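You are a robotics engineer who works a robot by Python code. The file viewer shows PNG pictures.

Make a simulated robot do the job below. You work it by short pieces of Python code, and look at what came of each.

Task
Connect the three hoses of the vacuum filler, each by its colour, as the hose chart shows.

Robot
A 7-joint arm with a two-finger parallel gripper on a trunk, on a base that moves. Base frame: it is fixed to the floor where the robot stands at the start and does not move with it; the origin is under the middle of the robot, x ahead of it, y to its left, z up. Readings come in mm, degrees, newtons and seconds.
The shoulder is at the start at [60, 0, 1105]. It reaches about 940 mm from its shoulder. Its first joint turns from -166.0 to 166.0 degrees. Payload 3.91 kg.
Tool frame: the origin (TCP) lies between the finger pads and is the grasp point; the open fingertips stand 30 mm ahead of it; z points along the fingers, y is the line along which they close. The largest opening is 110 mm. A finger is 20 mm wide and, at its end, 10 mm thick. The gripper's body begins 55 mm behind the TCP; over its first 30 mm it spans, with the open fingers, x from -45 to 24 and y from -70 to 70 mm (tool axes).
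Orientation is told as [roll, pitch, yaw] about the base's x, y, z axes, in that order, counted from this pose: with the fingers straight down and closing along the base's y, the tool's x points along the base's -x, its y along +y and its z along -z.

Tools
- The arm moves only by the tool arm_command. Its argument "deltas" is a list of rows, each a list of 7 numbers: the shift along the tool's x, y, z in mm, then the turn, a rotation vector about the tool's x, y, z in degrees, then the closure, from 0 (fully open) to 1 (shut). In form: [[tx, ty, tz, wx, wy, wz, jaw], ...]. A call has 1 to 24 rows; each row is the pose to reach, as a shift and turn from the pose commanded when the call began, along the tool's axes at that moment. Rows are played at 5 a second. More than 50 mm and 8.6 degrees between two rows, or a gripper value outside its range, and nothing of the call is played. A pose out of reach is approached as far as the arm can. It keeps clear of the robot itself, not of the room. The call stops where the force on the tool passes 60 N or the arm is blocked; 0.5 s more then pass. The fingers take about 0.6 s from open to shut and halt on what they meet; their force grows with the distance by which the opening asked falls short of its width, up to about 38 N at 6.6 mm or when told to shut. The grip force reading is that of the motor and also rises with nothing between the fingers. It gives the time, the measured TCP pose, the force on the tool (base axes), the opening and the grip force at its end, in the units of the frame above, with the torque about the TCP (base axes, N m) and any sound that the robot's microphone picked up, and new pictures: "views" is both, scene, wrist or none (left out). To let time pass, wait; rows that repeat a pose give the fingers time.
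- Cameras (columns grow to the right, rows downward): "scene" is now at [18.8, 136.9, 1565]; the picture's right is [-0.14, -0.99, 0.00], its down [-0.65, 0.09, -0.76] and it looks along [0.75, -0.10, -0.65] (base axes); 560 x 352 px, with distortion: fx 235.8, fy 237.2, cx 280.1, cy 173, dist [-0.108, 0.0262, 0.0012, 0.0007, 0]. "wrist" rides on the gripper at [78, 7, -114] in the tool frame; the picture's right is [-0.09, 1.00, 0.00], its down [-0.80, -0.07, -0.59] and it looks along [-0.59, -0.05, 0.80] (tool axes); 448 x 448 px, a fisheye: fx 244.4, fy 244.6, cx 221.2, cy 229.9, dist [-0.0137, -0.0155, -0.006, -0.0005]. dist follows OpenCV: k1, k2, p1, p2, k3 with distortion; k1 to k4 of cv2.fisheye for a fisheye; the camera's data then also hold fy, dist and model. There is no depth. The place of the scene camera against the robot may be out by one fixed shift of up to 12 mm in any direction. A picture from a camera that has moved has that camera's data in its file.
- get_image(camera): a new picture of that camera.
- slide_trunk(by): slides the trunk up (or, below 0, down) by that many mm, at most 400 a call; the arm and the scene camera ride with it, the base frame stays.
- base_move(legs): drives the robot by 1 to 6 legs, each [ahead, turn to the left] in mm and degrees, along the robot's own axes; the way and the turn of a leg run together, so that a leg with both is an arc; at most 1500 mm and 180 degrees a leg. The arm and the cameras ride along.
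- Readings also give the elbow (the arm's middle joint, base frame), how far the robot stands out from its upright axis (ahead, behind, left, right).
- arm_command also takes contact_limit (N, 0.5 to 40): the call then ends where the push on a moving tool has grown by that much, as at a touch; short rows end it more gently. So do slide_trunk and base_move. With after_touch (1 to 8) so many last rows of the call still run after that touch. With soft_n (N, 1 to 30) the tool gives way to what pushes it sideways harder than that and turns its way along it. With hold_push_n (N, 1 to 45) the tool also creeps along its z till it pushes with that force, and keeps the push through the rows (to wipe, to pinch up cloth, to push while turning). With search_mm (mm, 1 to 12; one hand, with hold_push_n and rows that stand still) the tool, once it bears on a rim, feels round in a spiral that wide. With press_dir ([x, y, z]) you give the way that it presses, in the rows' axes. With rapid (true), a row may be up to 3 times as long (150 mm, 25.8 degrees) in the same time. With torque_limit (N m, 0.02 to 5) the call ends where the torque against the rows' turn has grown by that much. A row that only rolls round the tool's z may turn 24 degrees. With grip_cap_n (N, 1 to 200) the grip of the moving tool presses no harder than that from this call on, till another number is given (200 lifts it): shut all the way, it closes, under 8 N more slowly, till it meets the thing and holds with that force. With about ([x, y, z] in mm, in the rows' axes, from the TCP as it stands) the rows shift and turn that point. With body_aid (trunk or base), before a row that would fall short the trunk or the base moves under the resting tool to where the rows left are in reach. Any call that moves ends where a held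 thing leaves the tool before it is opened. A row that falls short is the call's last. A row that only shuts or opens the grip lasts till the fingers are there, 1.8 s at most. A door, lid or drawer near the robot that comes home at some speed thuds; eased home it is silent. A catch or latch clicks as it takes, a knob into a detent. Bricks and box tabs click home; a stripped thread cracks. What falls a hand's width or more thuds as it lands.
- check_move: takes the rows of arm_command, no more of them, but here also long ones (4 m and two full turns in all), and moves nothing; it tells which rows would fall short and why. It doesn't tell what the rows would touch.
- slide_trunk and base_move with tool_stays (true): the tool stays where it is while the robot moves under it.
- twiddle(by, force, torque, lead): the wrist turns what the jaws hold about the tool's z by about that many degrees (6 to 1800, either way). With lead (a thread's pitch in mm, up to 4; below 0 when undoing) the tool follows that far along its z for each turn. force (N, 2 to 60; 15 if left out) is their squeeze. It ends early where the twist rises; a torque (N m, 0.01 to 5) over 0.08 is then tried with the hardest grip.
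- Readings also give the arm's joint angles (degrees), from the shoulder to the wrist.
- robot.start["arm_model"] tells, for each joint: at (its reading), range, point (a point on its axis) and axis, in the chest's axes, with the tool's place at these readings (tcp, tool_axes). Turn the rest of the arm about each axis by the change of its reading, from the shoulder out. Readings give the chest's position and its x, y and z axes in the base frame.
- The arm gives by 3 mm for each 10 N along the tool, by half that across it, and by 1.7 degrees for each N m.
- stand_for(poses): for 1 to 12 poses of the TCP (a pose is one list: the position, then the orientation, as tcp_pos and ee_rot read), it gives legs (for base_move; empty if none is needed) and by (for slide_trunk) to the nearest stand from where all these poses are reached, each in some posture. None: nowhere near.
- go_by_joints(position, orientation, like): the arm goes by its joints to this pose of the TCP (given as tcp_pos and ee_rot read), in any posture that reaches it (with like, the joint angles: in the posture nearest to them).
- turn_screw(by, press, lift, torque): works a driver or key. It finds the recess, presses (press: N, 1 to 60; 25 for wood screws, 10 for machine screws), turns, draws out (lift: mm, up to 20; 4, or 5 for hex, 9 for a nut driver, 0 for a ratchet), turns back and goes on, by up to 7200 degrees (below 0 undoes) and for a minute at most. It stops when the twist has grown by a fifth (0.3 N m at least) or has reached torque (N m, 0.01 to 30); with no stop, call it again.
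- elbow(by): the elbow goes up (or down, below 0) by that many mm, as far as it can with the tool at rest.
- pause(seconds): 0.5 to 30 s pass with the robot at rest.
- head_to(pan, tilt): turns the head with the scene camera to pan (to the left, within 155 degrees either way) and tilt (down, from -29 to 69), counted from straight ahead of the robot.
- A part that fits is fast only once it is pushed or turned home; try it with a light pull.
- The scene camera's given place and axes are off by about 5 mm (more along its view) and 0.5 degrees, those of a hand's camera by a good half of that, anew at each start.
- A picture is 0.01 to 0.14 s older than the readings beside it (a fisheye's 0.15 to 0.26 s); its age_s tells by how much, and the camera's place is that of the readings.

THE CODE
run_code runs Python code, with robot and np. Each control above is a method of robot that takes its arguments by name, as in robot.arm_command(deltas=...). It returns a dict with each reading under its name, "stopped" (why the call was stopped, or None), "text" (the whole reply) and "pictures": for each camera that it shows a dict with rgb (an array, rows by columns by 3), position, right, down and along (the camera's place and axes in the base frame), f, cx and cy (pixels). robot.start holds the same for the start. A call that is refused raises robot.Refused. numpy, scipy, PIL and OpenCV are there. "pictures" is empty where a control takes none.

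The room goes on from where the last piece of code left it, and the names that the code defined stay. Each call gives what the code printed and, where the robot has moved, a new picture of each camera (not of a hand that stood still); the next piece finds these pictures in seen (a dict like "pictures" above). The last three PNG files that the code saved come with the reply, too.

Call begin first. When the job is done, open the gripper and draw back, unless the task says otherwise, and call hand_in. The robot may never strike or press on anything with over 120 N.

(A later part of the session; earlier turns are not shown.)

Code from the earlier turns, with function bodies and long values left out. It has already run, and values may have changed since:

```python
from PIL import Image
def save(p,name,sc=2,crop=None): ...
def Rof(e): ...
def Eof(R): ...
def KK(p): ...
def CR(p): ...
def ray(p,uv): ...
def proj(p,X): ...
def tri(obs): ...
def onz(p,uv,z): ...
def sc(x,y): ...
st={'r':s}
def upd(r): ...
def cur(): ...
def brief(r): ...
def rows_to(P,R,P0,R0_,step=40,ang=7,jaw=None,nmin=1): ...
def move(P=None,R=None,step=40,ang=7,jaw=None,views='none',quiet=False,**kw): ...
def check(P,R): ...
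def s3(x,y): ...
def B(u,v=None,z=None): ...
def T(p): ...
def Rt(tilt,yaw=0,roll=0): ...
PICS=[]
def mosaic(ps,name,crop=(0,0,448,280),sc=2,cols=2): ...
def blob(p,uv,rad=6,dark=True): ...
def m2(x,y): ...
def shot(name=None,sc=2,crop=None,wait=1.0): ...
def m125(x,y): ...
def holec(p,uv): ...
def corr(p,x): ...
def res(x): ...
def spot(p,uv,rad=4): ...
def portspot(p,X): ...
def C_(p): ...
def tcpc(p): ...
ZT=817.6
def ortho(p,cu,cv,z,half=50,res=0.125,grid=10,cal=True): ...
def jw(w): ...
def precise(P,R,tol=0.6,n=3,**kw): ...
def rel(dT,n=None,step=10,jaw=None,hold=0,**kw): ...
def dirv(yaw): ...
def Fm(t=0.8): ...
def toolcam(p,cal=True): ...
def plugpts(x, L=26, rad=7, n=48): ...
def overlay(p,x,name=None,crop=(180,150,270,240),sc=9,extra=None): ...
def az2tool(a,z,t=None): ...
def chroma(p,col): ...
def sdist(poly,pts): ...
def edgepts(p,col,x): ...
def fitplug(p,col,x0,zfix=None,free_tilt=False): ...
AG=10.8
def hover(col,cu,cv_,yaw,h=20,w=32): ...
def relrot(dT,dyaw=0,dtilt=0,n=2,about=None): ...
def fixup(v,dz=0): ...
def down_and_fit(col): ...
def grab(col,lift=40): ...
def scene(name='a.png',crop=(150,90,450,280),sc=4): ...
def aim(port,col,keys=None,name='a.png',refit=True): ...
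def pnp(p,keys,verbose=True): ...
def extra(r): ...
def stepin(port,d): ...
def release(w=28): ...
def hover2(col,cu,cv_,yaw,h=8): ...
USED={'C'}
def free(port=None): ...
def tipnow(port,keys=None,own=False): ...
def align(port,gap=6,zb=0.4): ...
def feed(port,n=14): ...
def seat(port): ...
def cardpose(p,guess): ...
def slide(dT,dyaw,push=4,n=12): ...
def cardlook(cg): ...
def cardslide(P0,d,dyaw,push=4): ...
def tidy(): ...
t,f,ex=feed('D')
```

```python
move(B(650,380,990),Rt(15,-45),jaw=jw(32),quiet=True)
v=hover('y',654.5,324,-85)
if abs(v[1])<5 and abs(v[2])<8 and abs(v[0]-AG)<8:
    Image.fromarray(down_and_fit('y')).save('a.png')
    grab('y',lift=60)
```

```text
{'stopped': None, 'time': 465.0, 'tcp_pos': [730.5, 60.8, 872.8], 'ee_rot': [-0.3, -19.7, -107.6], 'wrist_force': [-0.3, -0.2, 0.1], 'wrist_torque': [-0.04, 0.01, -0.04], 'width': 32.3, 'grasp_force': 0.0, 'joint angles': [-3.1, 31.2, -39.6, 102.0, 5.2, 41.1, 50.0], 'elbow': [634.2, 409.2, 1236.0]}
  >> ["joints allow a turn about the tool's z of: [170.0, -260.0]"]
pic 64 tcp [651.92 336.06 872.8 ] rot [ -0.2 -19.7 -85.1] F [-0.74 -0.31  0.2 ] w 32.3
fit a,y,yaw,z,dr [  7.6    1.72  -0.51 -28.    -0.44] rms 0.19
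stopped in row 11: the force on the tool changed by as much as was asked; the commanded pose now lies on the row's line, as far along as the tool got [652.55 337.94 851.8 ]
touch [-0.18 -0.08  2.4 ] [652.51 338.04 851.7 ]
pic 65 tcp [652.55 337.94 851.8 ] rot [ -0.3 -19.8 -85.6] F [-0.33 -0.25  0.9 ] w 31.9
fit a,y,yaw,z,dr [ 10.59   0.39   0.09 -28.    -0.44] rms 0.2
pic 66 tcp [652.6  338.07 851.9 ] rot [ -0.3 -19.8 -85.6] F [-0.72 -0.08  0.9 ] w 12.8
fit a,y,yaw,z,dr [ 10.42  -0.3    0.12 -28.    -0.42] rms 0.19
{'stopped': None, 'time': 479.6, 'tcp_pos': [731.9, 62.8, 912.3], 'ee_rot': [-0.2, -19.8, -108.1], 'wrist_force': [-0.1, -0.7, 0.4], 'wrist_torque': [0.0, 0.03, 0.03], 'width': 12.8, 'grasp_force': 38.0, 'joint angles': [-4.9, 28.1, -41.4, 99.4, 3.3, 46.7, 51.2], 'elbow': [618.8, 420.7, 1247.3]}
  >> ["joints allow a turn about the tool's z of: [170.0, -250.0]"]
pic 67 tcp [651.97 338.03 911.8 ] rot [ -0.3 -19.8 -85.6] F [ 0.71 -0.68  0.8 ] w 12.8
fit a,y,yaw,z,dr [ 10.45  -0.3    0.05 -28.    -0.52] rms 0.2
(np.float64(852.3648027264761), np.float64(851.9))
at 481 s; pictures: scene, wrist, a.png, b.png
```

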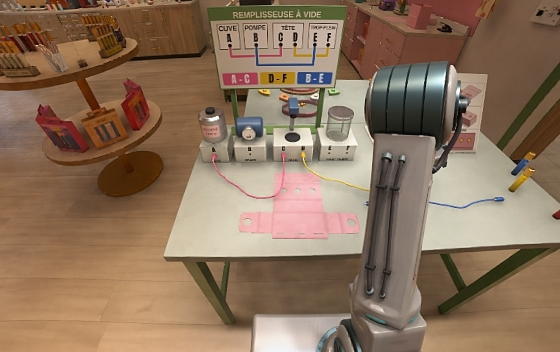

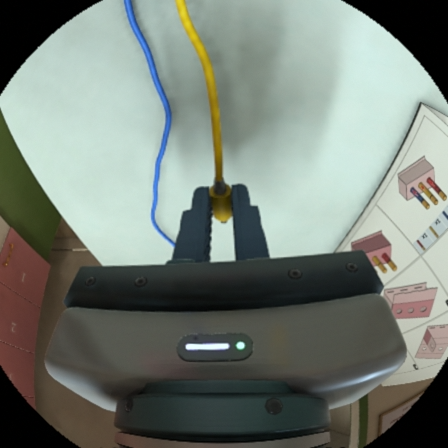

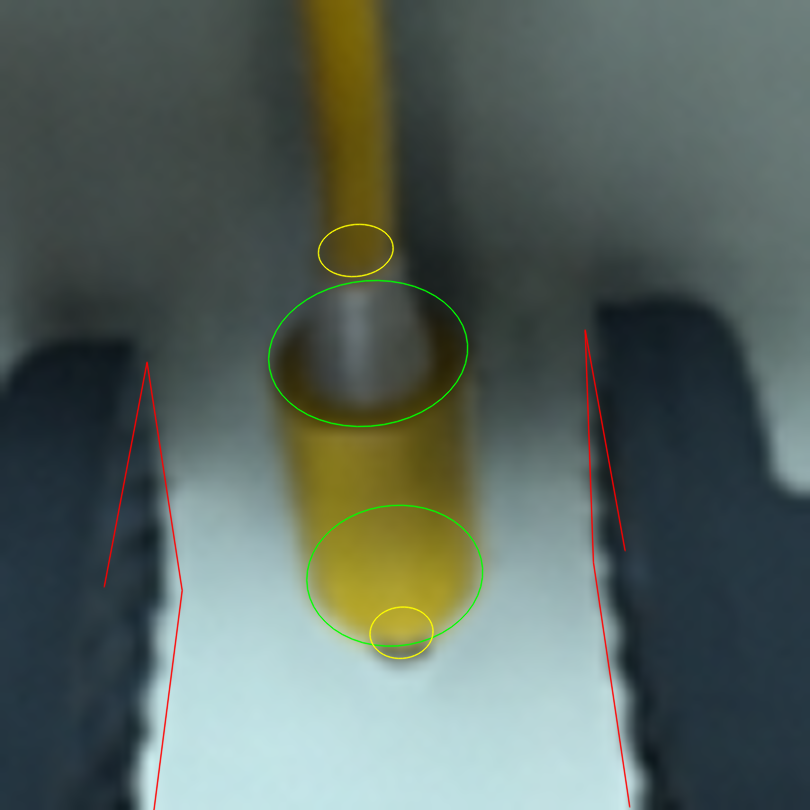

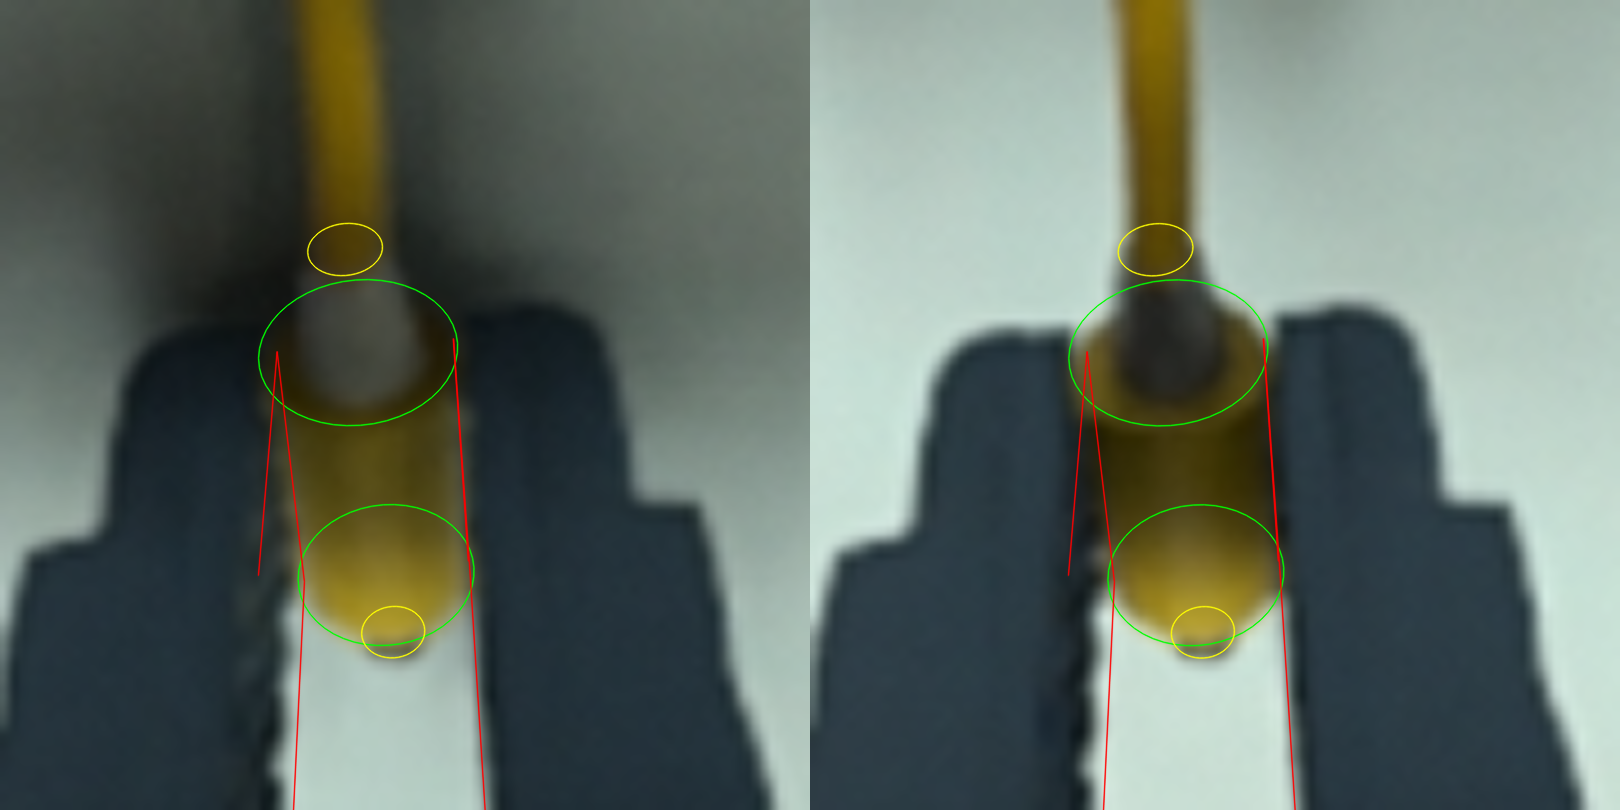

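```python
tidy()
move(B(660,380,990),Rt(20,-75),step=10,ang=4,quiet=True)
move(B(690,460,1030),Rt(20,-45),step=10,ang=4,quiet=True)
move(B(725,535,1010),Rt(20,0),step=10,ang=4,quiet=True)
scene('b.png',crop=(200,110,460,280),sc=4)
move(B(745,541,930),Rt(20,0),step=6,quiet=True)
precise(B(752,541.2,884.5),Rt(20,0),tol=1.5,n=1,step=6);brief(st['r'])
align('F',zb=0);scene('c.png',crop=(200,110,460,280),sc=4)
```

```text
{'stopped': None, 'time': 494.6, 'tcp_pos': [902.4, 213.5, 881.8], 'ee_rot': [0.0, -20.0, -22.8], 'wrist_force': [-0.1, -0.5, 0.0], 'wrist_torque': [0.02, -0.01, 0.04], 'width': 12.8, 'grasp_force': 37.8, 'joint angles': [-2.2, 24.2, -15.4, 104.1, 18.6, 34.2, -25.7], 'elbow': [605.2, 431.8, 1256.0]}
  >> ["joints allow a turn about the tool's z of: [230.0, -210.0]"]
pnp [('E', [-0.0, 0.0]), ('F', [0.0, -0.1])] [ 0.48 -0.24  0.15  0.03  0.06  0.04]
  tip-port [-11.77  -0.01  -2.4 ]
pnp [('E', [-0.1, 0.0]), ('F', [0.1, -0.0])] [-0.03  0.01  0.55 -0.   -0.03  0.04]
  tip-port [-5.82 -0.33 -0.43]
at 497 s; pictures: scene, wrist, b.png, a.png, c.png
```

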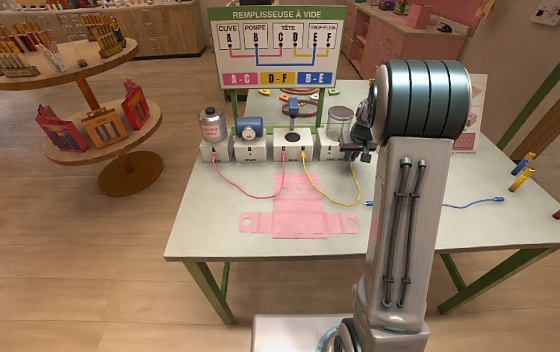

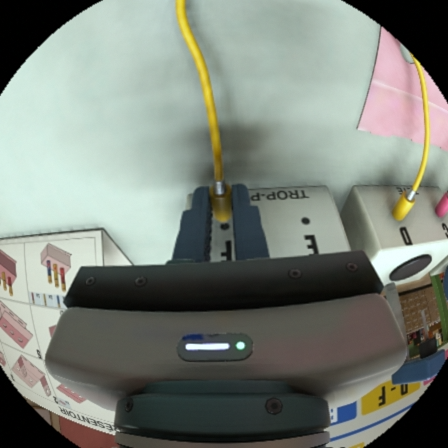

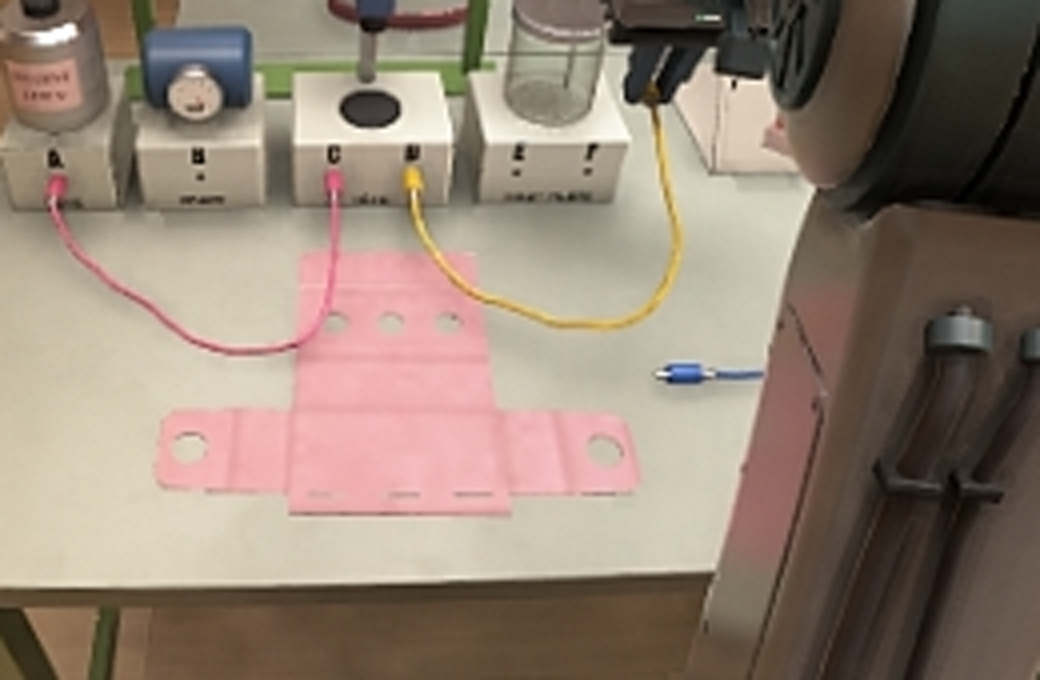

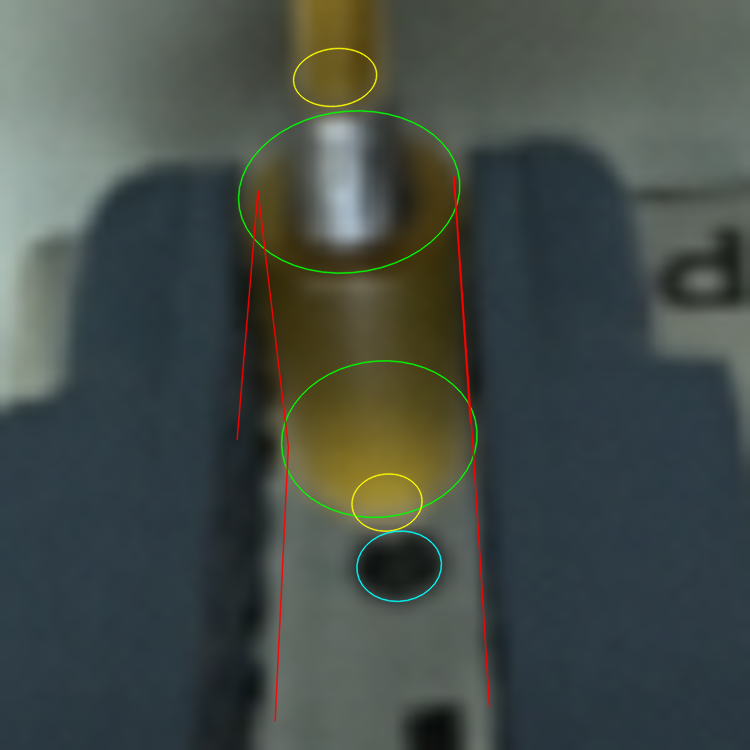

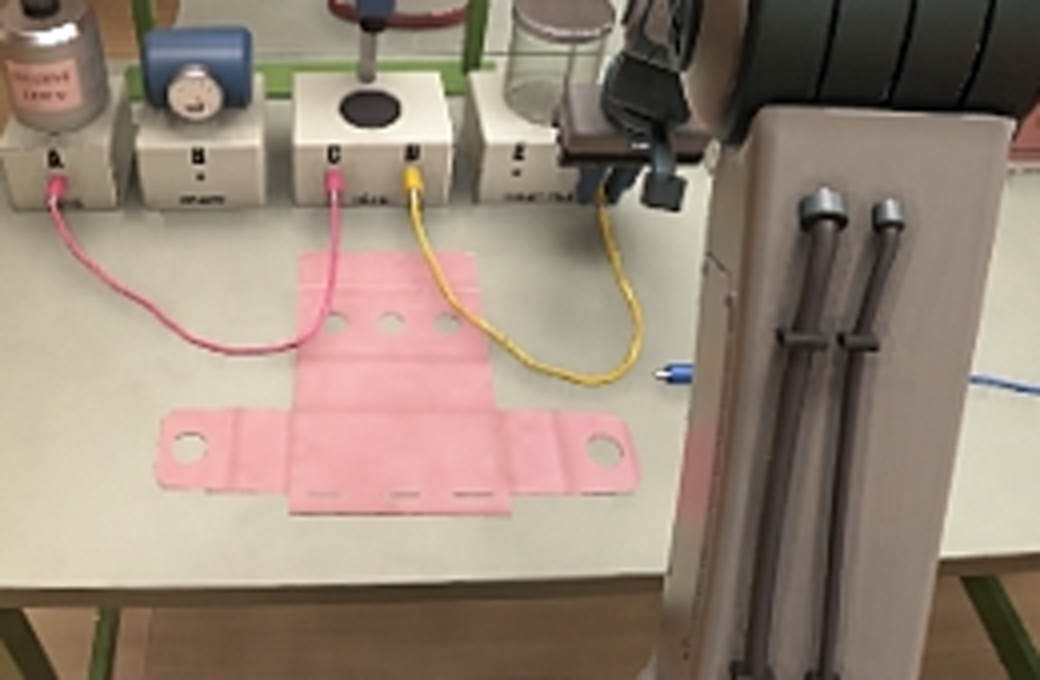

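```python
def feed(port,n=16,d0=(0,0)):
    d=np.array(d0,float)
    for i in range(n):
        t,f,ex=stepin(port,[1.5,d[0],d[1]])
        if f[0]<-7 or ex: break
        d=np.where(np.abs(f[1:])>1.7,np.clip(.22*f[1:],-.9,.9),0)
    return t,f,ex
t,f,ex=feed('F',d0=(.3,0))
if any('snap' in e for e in ex) and seat('F'):
    release();USED.add('F')
    move(B(660,520,1000),Rt(15,0),quiet=True)
    move(B(630,520,1040),Rt(8,0),jaw=jw(80),quiet=True);p=shot()
    Image.fromarray(ortho(p,640,520,ZT+7,half=300,res=.5,grid=50)).save('a.png')
```

```text
tip-port [-4.61 -0.36 -0.79] F [-0.13  0.05 -0.1 ] M [-0.01  0.02  0.02] w 12.8 []
tip-port [-4.19 -0.81 -0.14] F [0.36 0.69 0.  ] M [-0.01 -0.01  0.02] w 12.8 []
tip-port [-2.93 -0.65 -0.49] F [ 0.68 -0.59 -0.7 ] M [0.03 0.01 0.  ] w 12.8 []
tip-port [-1.8  -0.58 -0.78] F [-0.58  0.62 -0.3 ] M [0.04 0.02 0.01] w 12.8 []
tip-port [-0.75 -0.9  -0.44] F [-0.48 -0.41  0.2 ] M [-0.04  0.01  0.01] w 12.8 []
tip-port [ 1.54 -0.74  0.06] F [-0.53 -0.55  0.3 ] M [0.01 0.   0.  ] w 12.8 []
tip-port [ 3.15 -0.57 -0.22] F [-0.33 -0.25  0.2 ] M [ 0.01 -0.07 -0.03] w 12.8 []
tip-port [ 4.98 -0.43 -0.12] F [1.04 0.11 0.1 ] M [0.06 0.02 0.  ] w 12.8 []
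tip-port [ 6.24 -0.39 -0.36] F [-0.94  1.23 -1.  ] M [ 0.05 -0.01  0.02] w 12.8 []
tip-port [ 7.46 -0.72  0.14] F [-0.62  0.72  0.2 ] M [ 0.   -0.01  0.02] w 12.8 []
tip-port [ 8.8  -0.6  -0.05] F [ 0.82 -0.42  0.8 ] M [-0.   -0.02  0.  ] w 12.8 []
tip-port [ 9.07 -0.39 -0.04] F [-2.77  1.99 -0.1 ] M [0.05 0.06 0.16] w 12.8 ['heard: snap']
tip-port [ 9.2  -0.29 -0.3 ] F [-6.78  1.74  0.7 ] M [0.02 0.09 0.18] w 12.8 []
tip-port [ 9.27 -0.25 -0.33] F [-6.95  1.88  1.1 ] M [0.   0.07 0.24] w 12.8 []
tip-port [ 9.2  -0.29 -0.28] F [-9.84  1.01  0.3 ] M [0.03 0.1  0.19] w 12.8 []
pull
tip-port [ 9.2  -0.31 -0.29] F [-8.    1.56 -0.1 ] M [0.03 0.09 0.19] w 12.8 []
tip-port [ 9.24 -0.29 -0.31] F [-4.46  0.32  0.8 ] M [0.04 0.07 0.18] w 12.8 []
tip-port [ 8.45 -0.58  0.32] F [-2.2  0.6  2.7] M [0.04 0.09 0.13] w 12.8 []
tip-port [ 8.46 -0.57  0.34] F [-2.53  1.66  2.5 ] M [0.02 0.09 0.18] w 12.8 []
tip-port [ 8.46 -0.59  0.34] F [0.24 1.51 0.  ] M [0.02 0.1  0.16] w 12.8 []
tip-port [ 8.49 -0.59  0.32] F [3.35 2.36 1.  ] M [0.02 0.1  0.17] w 12.8 []
tip-port [ 8.5  -0.59  0.33] F [0.31 2.4  2.2 ] M [0.07 0.08 0.18] w 12.8 []
holds True
[] 27.8
[]
[]
pic 68 tcp [ 630.54  520.95 1040.6 ] rot [-0.1 -7.7  0.3] F [-0.89  0.06 -0.2 ] w 79.9
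at 530 s; pictures: scene, wrist, a.png
```

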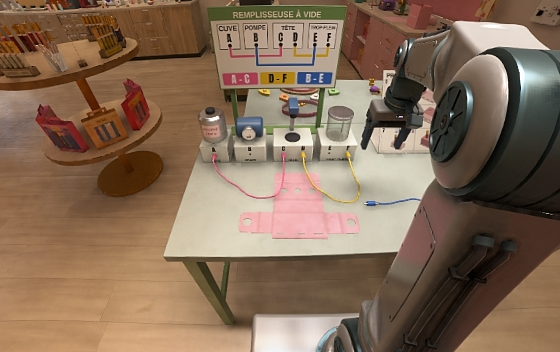

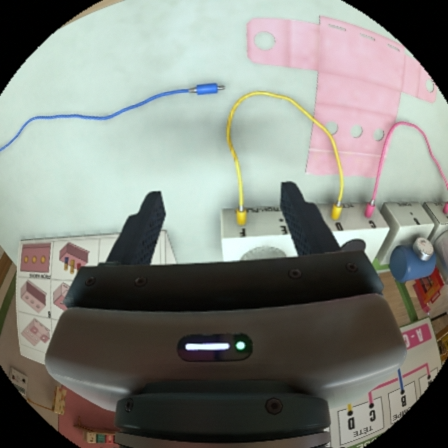

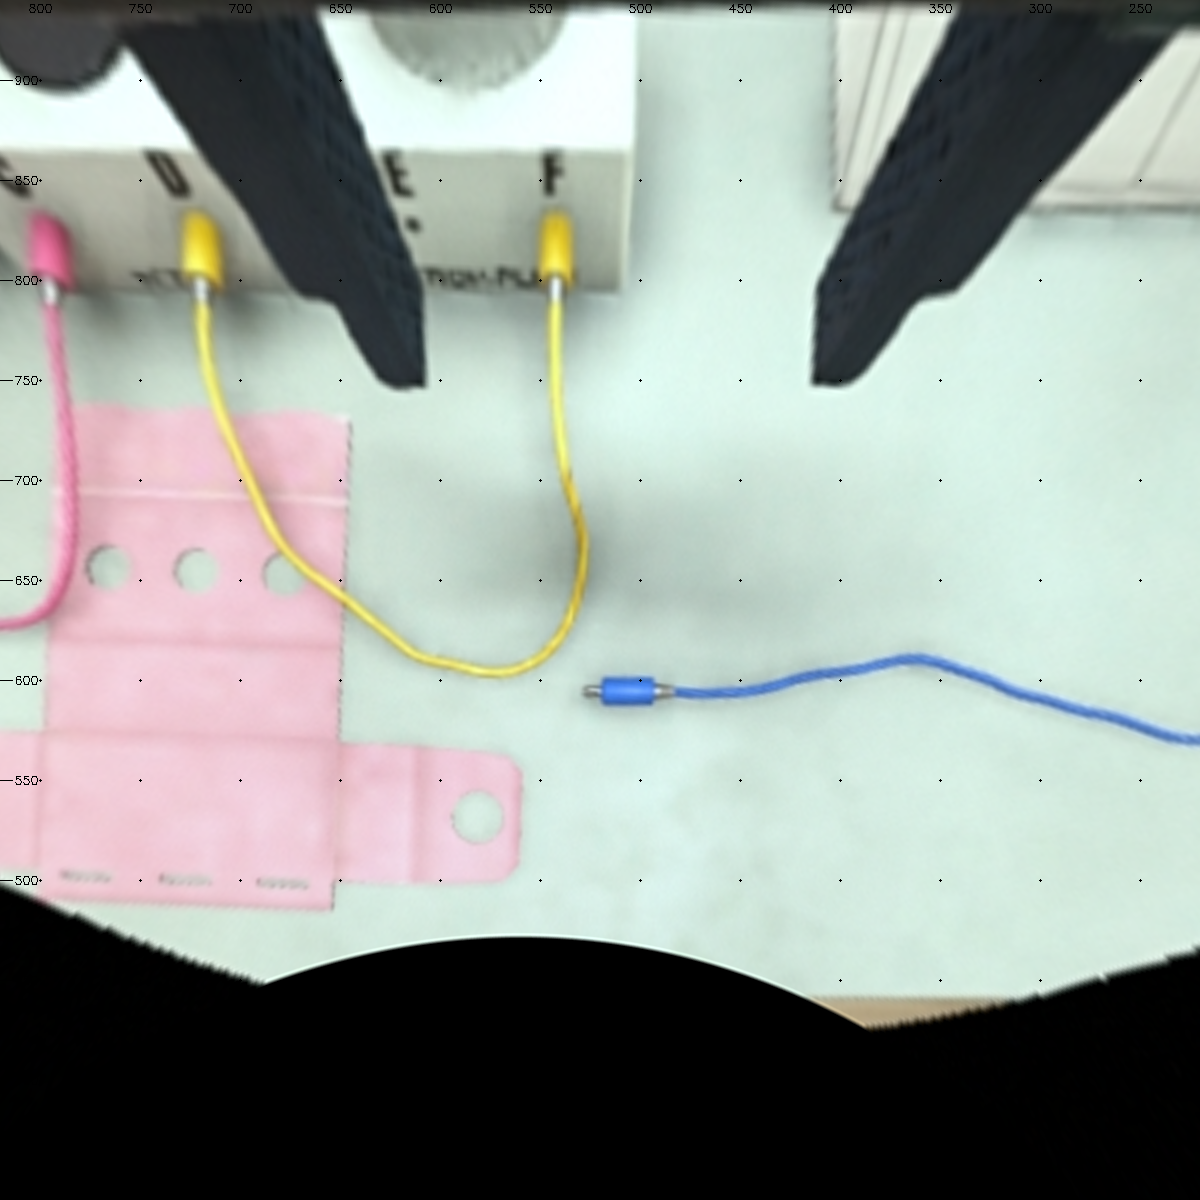

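```python
move(B(600,500,990),Rt(15,45),jaw=jw(32),quiet=True)
v=hover('b',595.5,505,90)
if abs(v[1])<5 and abs(v[2])<8 and abs(v[0]-AG)<8:
    Image.fromarray(down_and_fit('b')).save('a.png')
    grab('b',lift=70)
```

```text
{'stopped': None, 'time': 536.9, 'tcp_pos': [738.6, 229.0, 871.8], 'ee_rot': [-0.1, -19.5, 67.8], 'wrist_force': [0.4, 0.1, -0.3], 'wrist_torque': [0.01, -0.02, -0.01], 'width': 31.8, 'grasp_force': 0.1, 'joint angles': [11.4, 19.8, -18.7, 113.4, 26.4, 61.2, -136.9], 'elbow': [559.2, 411.0, 1271.6]}
  >> ["joints allow a turn about the tool's z of: [350.0, -40.0]"]
pic 69 tcp [594.61 494.27 871.9 ] rot [ -0.1 -19.5  90.3] F [-0.6 -0.9 -0.2] w 31.8
fit a,y,yaw,z,dr [ 11.29  -0.68  -0.21 -28.    -0.66] rms 0.2
stopped in row 10: the force on the tool changed by as much as was asked; the commanded pose now lies on the row's line, as far along as the tool got [594.41 494.51 851.6 ]
touch [-0.38 -2.21  3.1 ] [594.07 492.97 851.1 ]
pic 70 tcp [594.19 495.29 851.9 ] rot [ -0.2 -19.6  89.9] F [-0.02 -0.22 -0.2 ] w 31.8
fit a,y,yaw,z,dr [ 12.18  -0.88  -0.37 -28.    -0.68] rms 0.21
pic 71 tcp [595.56 495.64 851.9 ] rot [ -0.1 -19.6  89.8] F [-0.17  0.15 -0.2 ] w 31.8
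fit a,y,yaw,z,dr [ 10.26   0.33  -0.68 -28.    -0.77] rms 0.14
pic 72 tcp [595.52 495.73 851.8 ] rot [  0.  -19.6  89.3] F [-0.02 -0.22  0.6 ] w 12.8
fit a,y,yaw,z,dr [ 11.1   -0.39  -0.66 -28.    -0.83] rms 0.2
{'stopped': None, 'time': 552.1, 'tcp_pos': [737.9, 229.4, 922.2], 'ee_rot': [-0.1, -19.6, 66.8], 'wrist_force': [-0.3, 1.2, -0.7], 'wrist_torque': [0.01, -0.02, 0.0], 'width': 12.8, 'grasp_force': 38.1, 'joint angles': [11.2, 15.3, -18.7, 110.1, 23.6, 67.5, -131.8], 'elbow': [535.0, 424.4, 1283.4]}
  >> ["joints allow a turn about the tool's z of: [340.0, -40.0]"]
pic 73 tcp [593.81 494.37 922.  ] rot [ -0.2 -19.6  89.3] F [-0.39 -0.38 -1.  ] w 12.8
fit a,y,yaw,z,dr [ 10.88  -0.42   0.5  -28.    -0.78] rms 0.25
(np.float64(853.0360284730597), np.float64(851.8))
at 553 s; pictures: scene, wrist, a.png, b.png
```

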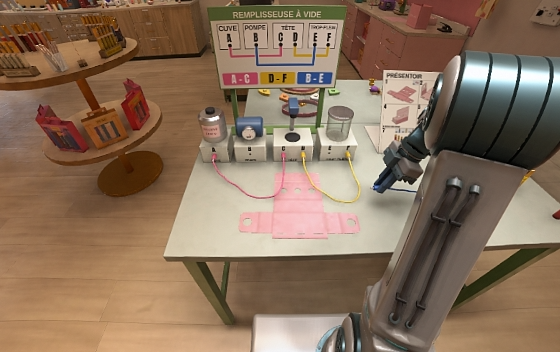

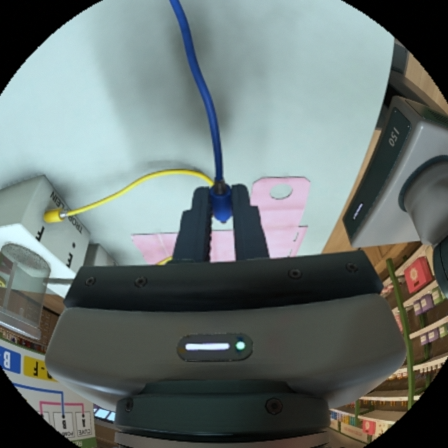

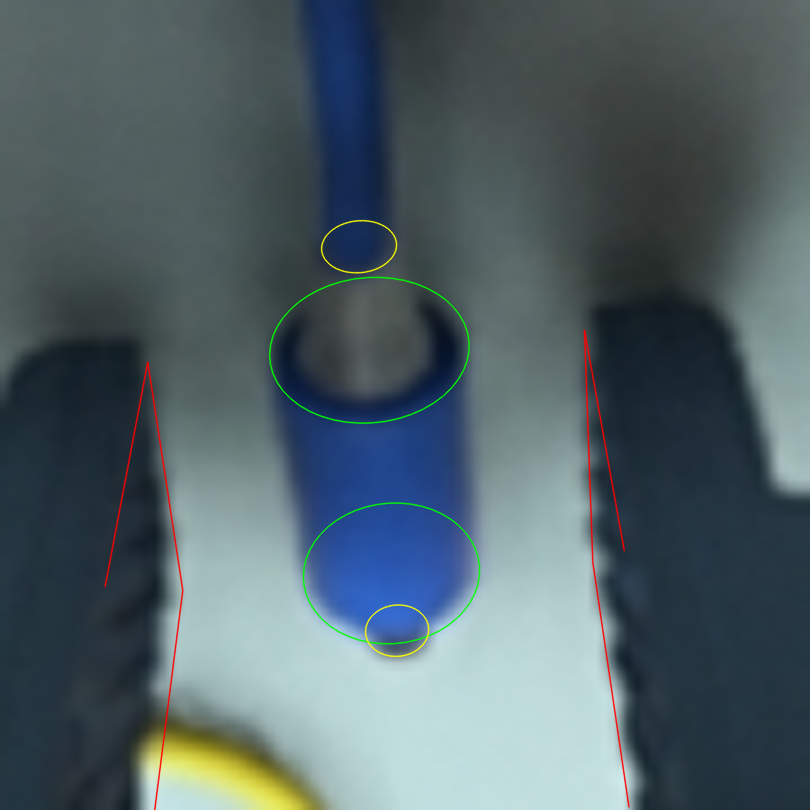

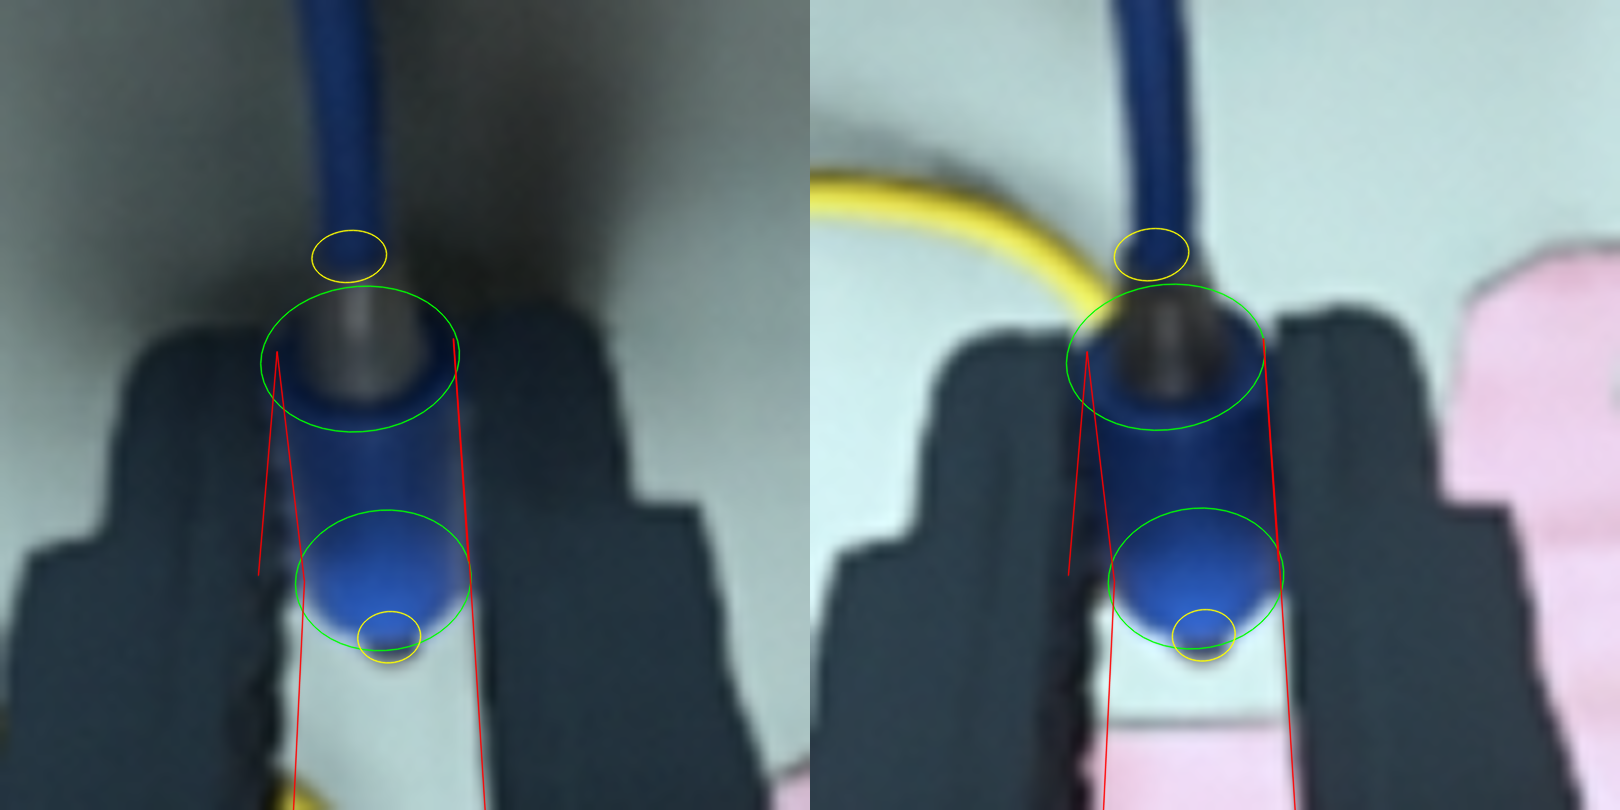

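```python
tidy()
move(B(595,680,935),Rt(20,85),step=10,ang=3,quiet=True)
move(B(630,800,935),Rt(20,65),step=8,ang=3,quiet=True)
scene('b.png',crop=(200,110,500,280),sc=4)
move(B(690,865,930),Rt(20,25),step=6,ang=3,quiet=True)
move(B(730,883,915),Rt(20,0),step=6,ang=3,quiet=True)
scene('c.png',crop=(200,110,500,280),sc=4);brief(st['r'])
```

```text
{'stopped': None, 'time': 566.8, 'tcp_pos': [1012.0, 536.7, 913.9], 'ee_rot': [-0.1, -20.0, -22.8], 'wrist_force': [1.3, 0.4, 0.0], 'wrist_torque': [0.05, 0.04, 0.04], 'width': 12.8, 'grasp_force': 38.1, 'joint angles': [-47.3, 27.0, -23.7, 95.4, 2.5, 41.6, 24.9], 'elbow': [626.4, 576.3, 1249.3]}
  >> ["joints allow a turn about the tool's z of: [190.0, -240.0]"]
at 567 s; pictures: scene, wrist, b.png, c.png
```

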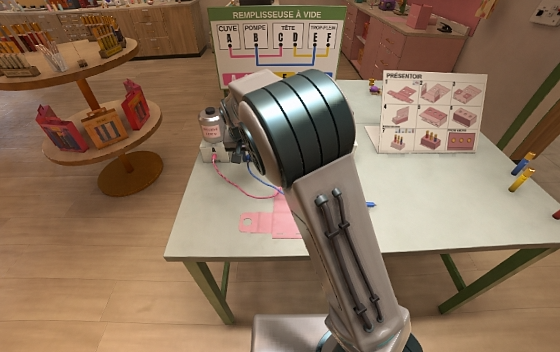

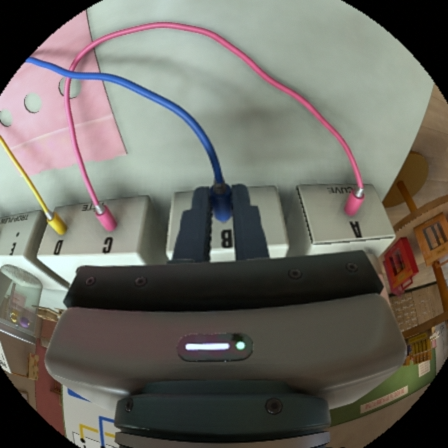

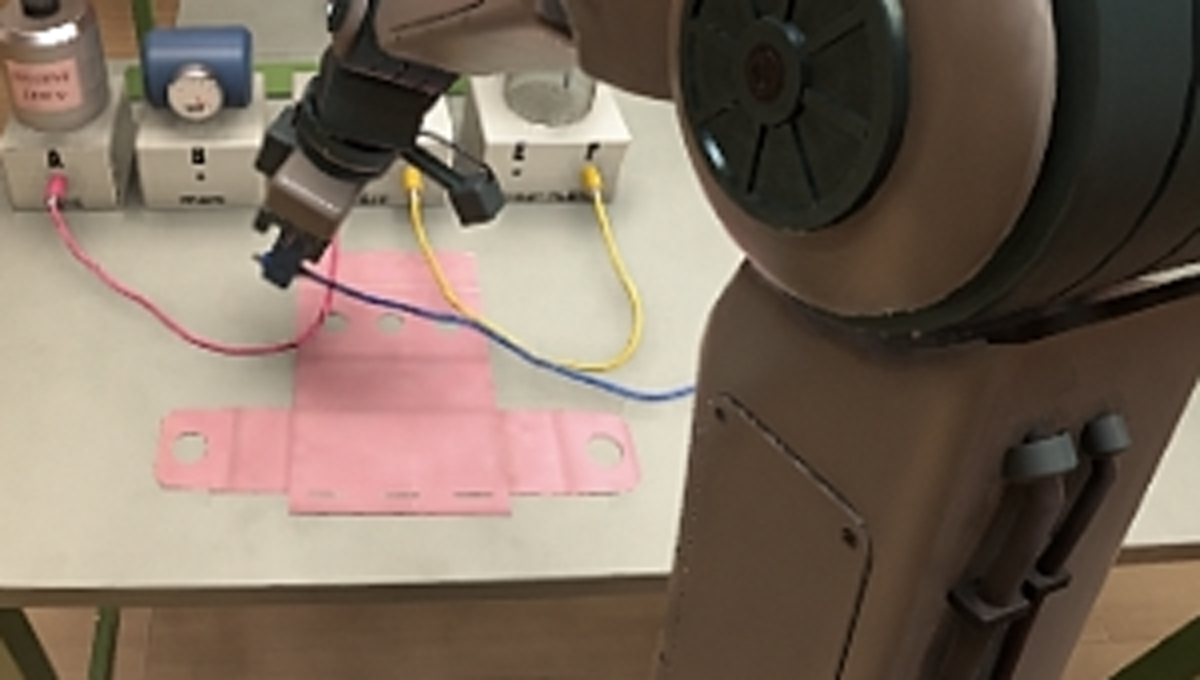

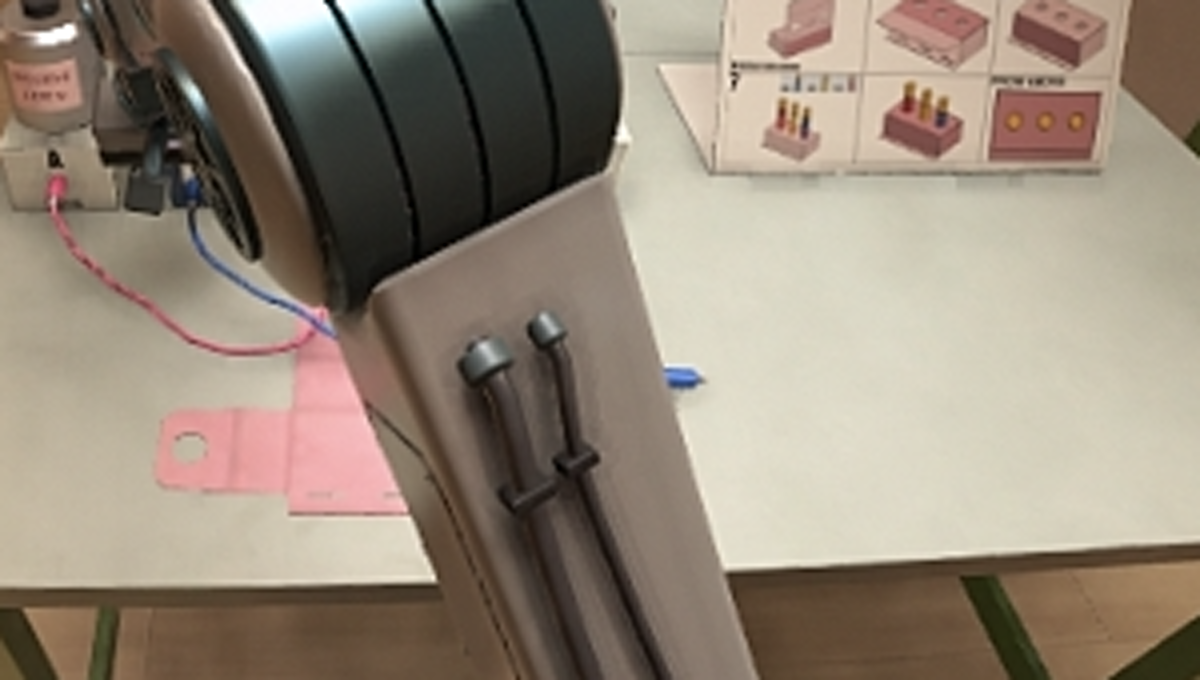

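```python
precise(B(752,883,884.5),Rt(20,0),tol=1.5,n=1,step=5);brief(st['r'])
align('B',zb=0)
```

```text
{'stopped': None, 'time': 569.4, 'tcp_pos': [1032.4, 526.8, 884.1], 'ee_rot': [-0.1, -19.9, -22.1], 'wrist_force': [-0.7, 0.6, 0.2], 'wrist_torque': [0.02, 0.03, 0.01], 'width': 12.8, 'grasp_force': 38.0, 'joint angles': [-44.2, 31.4, -21.9, 93.2, 4.4, 39.1, 22.5], 'elbow': [655.0, 576.8, 1231.9]}
  >> ['mean force: [0.09, 0.2, 0.09]']
pnp [('B', [0.0, 0.0])] [ 0.31  0.34 -0.01 -0.05  0.04  0.  ]
  tip-port [-12.09  -1.11  -0.5 ]
pnp [('B', [-0.0, -0.0])] [-0.19 -0.07  0.    0.01 -0.03 -0.  ]
  tip-port [-6.62 -0.46 -0.01]
at 572 s; pictures: scene, wrist, a.png
```

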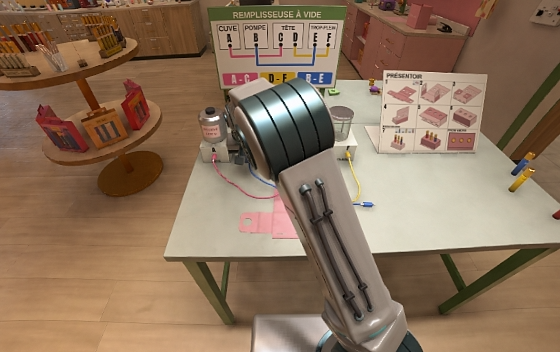

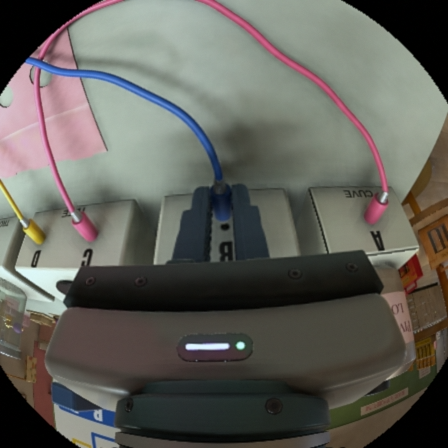

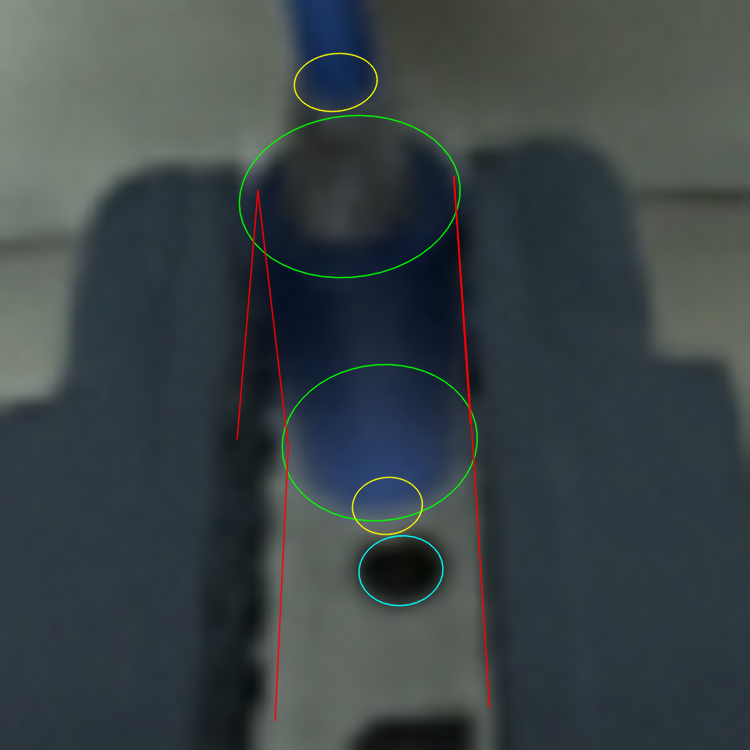

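```python
def seat(port):
    for i in range(8):
        t,f,ex=stepin(port,[0.9,0,0])
        if f[0]<-7: break
    print('pull');f0=f[0]
    for i in range(9):
        t,f,ex=stepin(port,[-1.0,0,0])
        if f[0]>3: break
    ok=f[0]>3 and f0<-7
    stepin(port,[0.4*max(f[0],0),0,0]);print('holds',ok);return ok
t,f,ex=feed('B',d0=(.3,0))
if any('snap' in e for e in ex) and seat('B'):
    release();USED.add('B')
    move(B(660,780,1000),Rt(15,0),quiet=True)
    move(B(630,600,1040),Rt(8,0),jaw=jw(80),quiet=True);p=shot()
    Image.fromarray(ortho(p,640,660,ZT+7,half=300,res=.5,grid=50)).save('a.png')
```

```text
tip-port [-4.67 -1.72 -0.74] F [-0.33 -0.25 -0.1 ] M [-0.    0.01  0.02] w 12.8 []
tip-port [-3.52  0.47 -0.22] F [ 0.03 -0.85 -0.1 ] M [-0.01 -0.01 -0.01] w 12.8 []
tip-port [-1.04  0.87 -0.43] F [-0.35 -0.47  0.1 ] M [-0.   -0.02  0.03] w 12.8 []
tip-port [-0.5   0.54  0.53] F [-0.82 -0.12  0.  ] M [-0.01 -0.    0.03] w 12.8 []
tip-port [ 2.08  1.61 -0.38] F [ 0.15  0.17 -0.3 ] M [-0.02 -0.06  0.01] w 12.8 []
tip-port [ 3.84 -0.23 -1.06] F [-0.64 -0.81  0.9 ] M [ 0.01  0.01 -0.01] w 12.8 []
tip-port [3.34 1.01 1.04] F [-0.55 -0.23 -1.5 ] M [-0.01  0.04  0.02] w 12.8 []
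tip-port [5.51 1.4  0.06] F [-0.11  0.28  0.2 ] M [-0.03 -0.03  0.02] w 12.8 []
tip-port [6.25 0.59 0.63] F [-1.  -0.2 -1.3] M [-0.04  0.02  0.02] w 12.8 []
tip-port [ 8.31 -0.24 -1.07] F [ 0.45 -0.57 -0.7 ] M [-0.04 -0.02 -0.02] w 12.8 []
tip-port [ 8.77  1.04 -0.27] F [-2.8  -0.29  1.  ] M [-0.02  0.2  -0.07] w 12.8 ['heard: snap']
tip-port [ 8.58 -0.08 -0.24] F [-4.86 -0.28  1.4 ] M [ 0.01  0.19 -0.05] w 12.8 []
tip-port [ 8.58 -0.04 -0.71] F [-7.13 -0.03  0.8 ] M [-0.01  0.21 -0.06] w 12.8 []
pull
tip-port [ 8.59 -0.03 -0.65] F [-4.84 -0.6   0.6 ] M [ 0.03  0.22 -0.06] w 12.8 []
tip-port [ 8.65  0.04 -0.27] F [-2.89 -0.33 -0.6 ] M [-0.01  0.27 -0.07] w 12.8 []
tip-port [ 8.7   0.04 -0.26] F [-0.15  0.37  0.4 ] M [-0.02  0.22 -0.02] w 12.8 []
tip-port [9.17 0.53 0.33] F [ 3.48 -0.29 -0.2 ] M [0.04 0.27 0.05] w 12.8 []
tip-port [9.16 0.49 0.41] F [-1.89 -0.67  0.1 ] M [0.04 0.31 0.  ] w 12.8 []
holds True
[] 28.1
[]
[]
pic 74 tcp [ 629.47  601.15 1039.2 ] rot [ 0.  -7.6  0.1] F [0.5 0.1 0.1] w 79.8
at 602 s; pictures: scene, wrist, a.png
```

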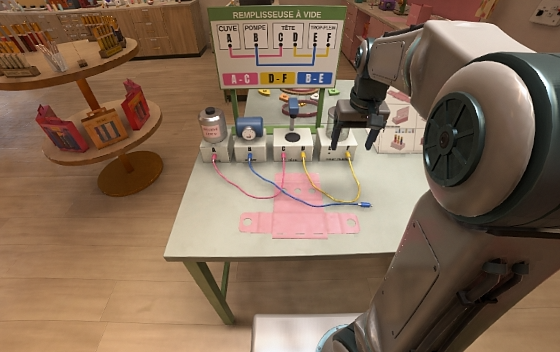

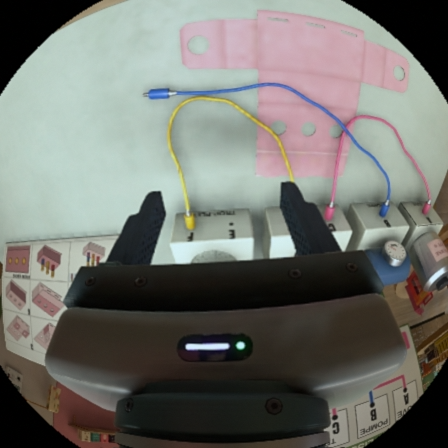

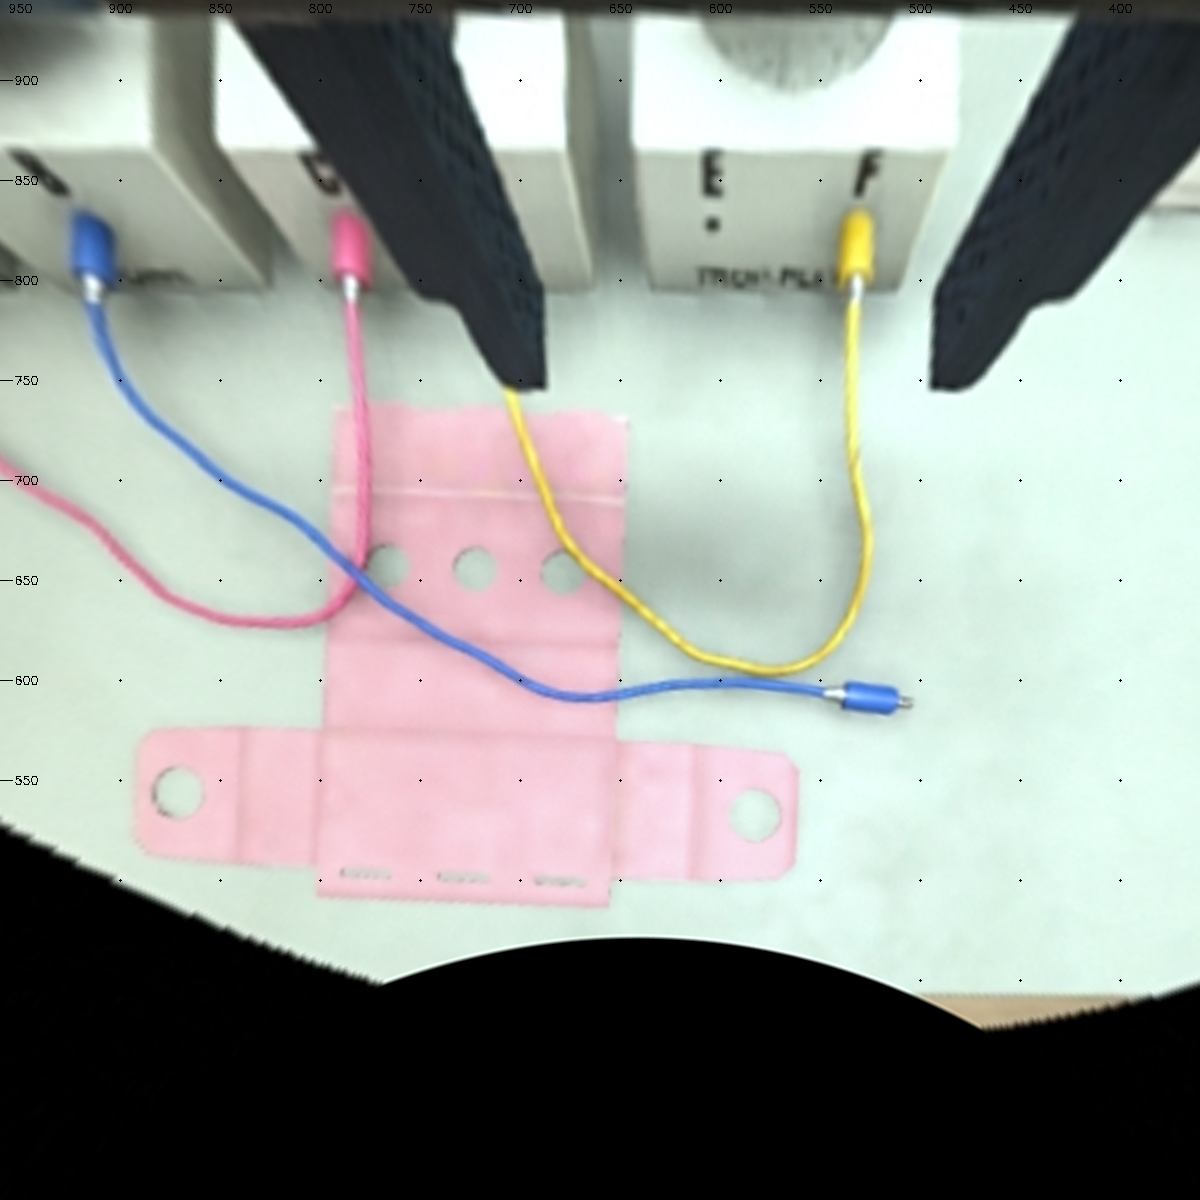

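```python
move(B(600,560,990),Rt(15,-50),jaw=jw(23),quiet=True)
v=hover('b',591.5,524,-97,w=23)
Image.fromarray(ortho(PICS[-1],598,535,ZT+4,half=50,res=.125,grid=10)).save('b.png')
```

```text
{'stopped': None, 'time': 609.0, 'tcp_pos': [752.9, 267.2, 871.5], 'ee_rot': [0.4, -20.1, -119.6], 'wrist_force': [-0.3, -0.1, -0.6], 'wrist_torque': [0.0, -0.01, 0.0], 'width': 22.5, 'grasp_force': 0.0, 'joint angles': [-29.8, 16.4, -37.7, 122.0, -14.4, 45.1, 99.2], 'elbow': [569.0, 500.5, 1281.0]}
  >> ["joints allow a turn about the tool's z of: [150.0, -290.0]"]
pic 75 tcp [593.26 535.17 871.5 ] rot [  0.4 -20.1 -97.1] F [ 0.17 -0.15 -0.6 ] w 22.5
fit a,y,yaw,z,dr [  8.99  -2.26  -0.5  -28.    -0.58] rms 0.2
at 610 s; pictures: scene, wrist, a.png, b.png
```

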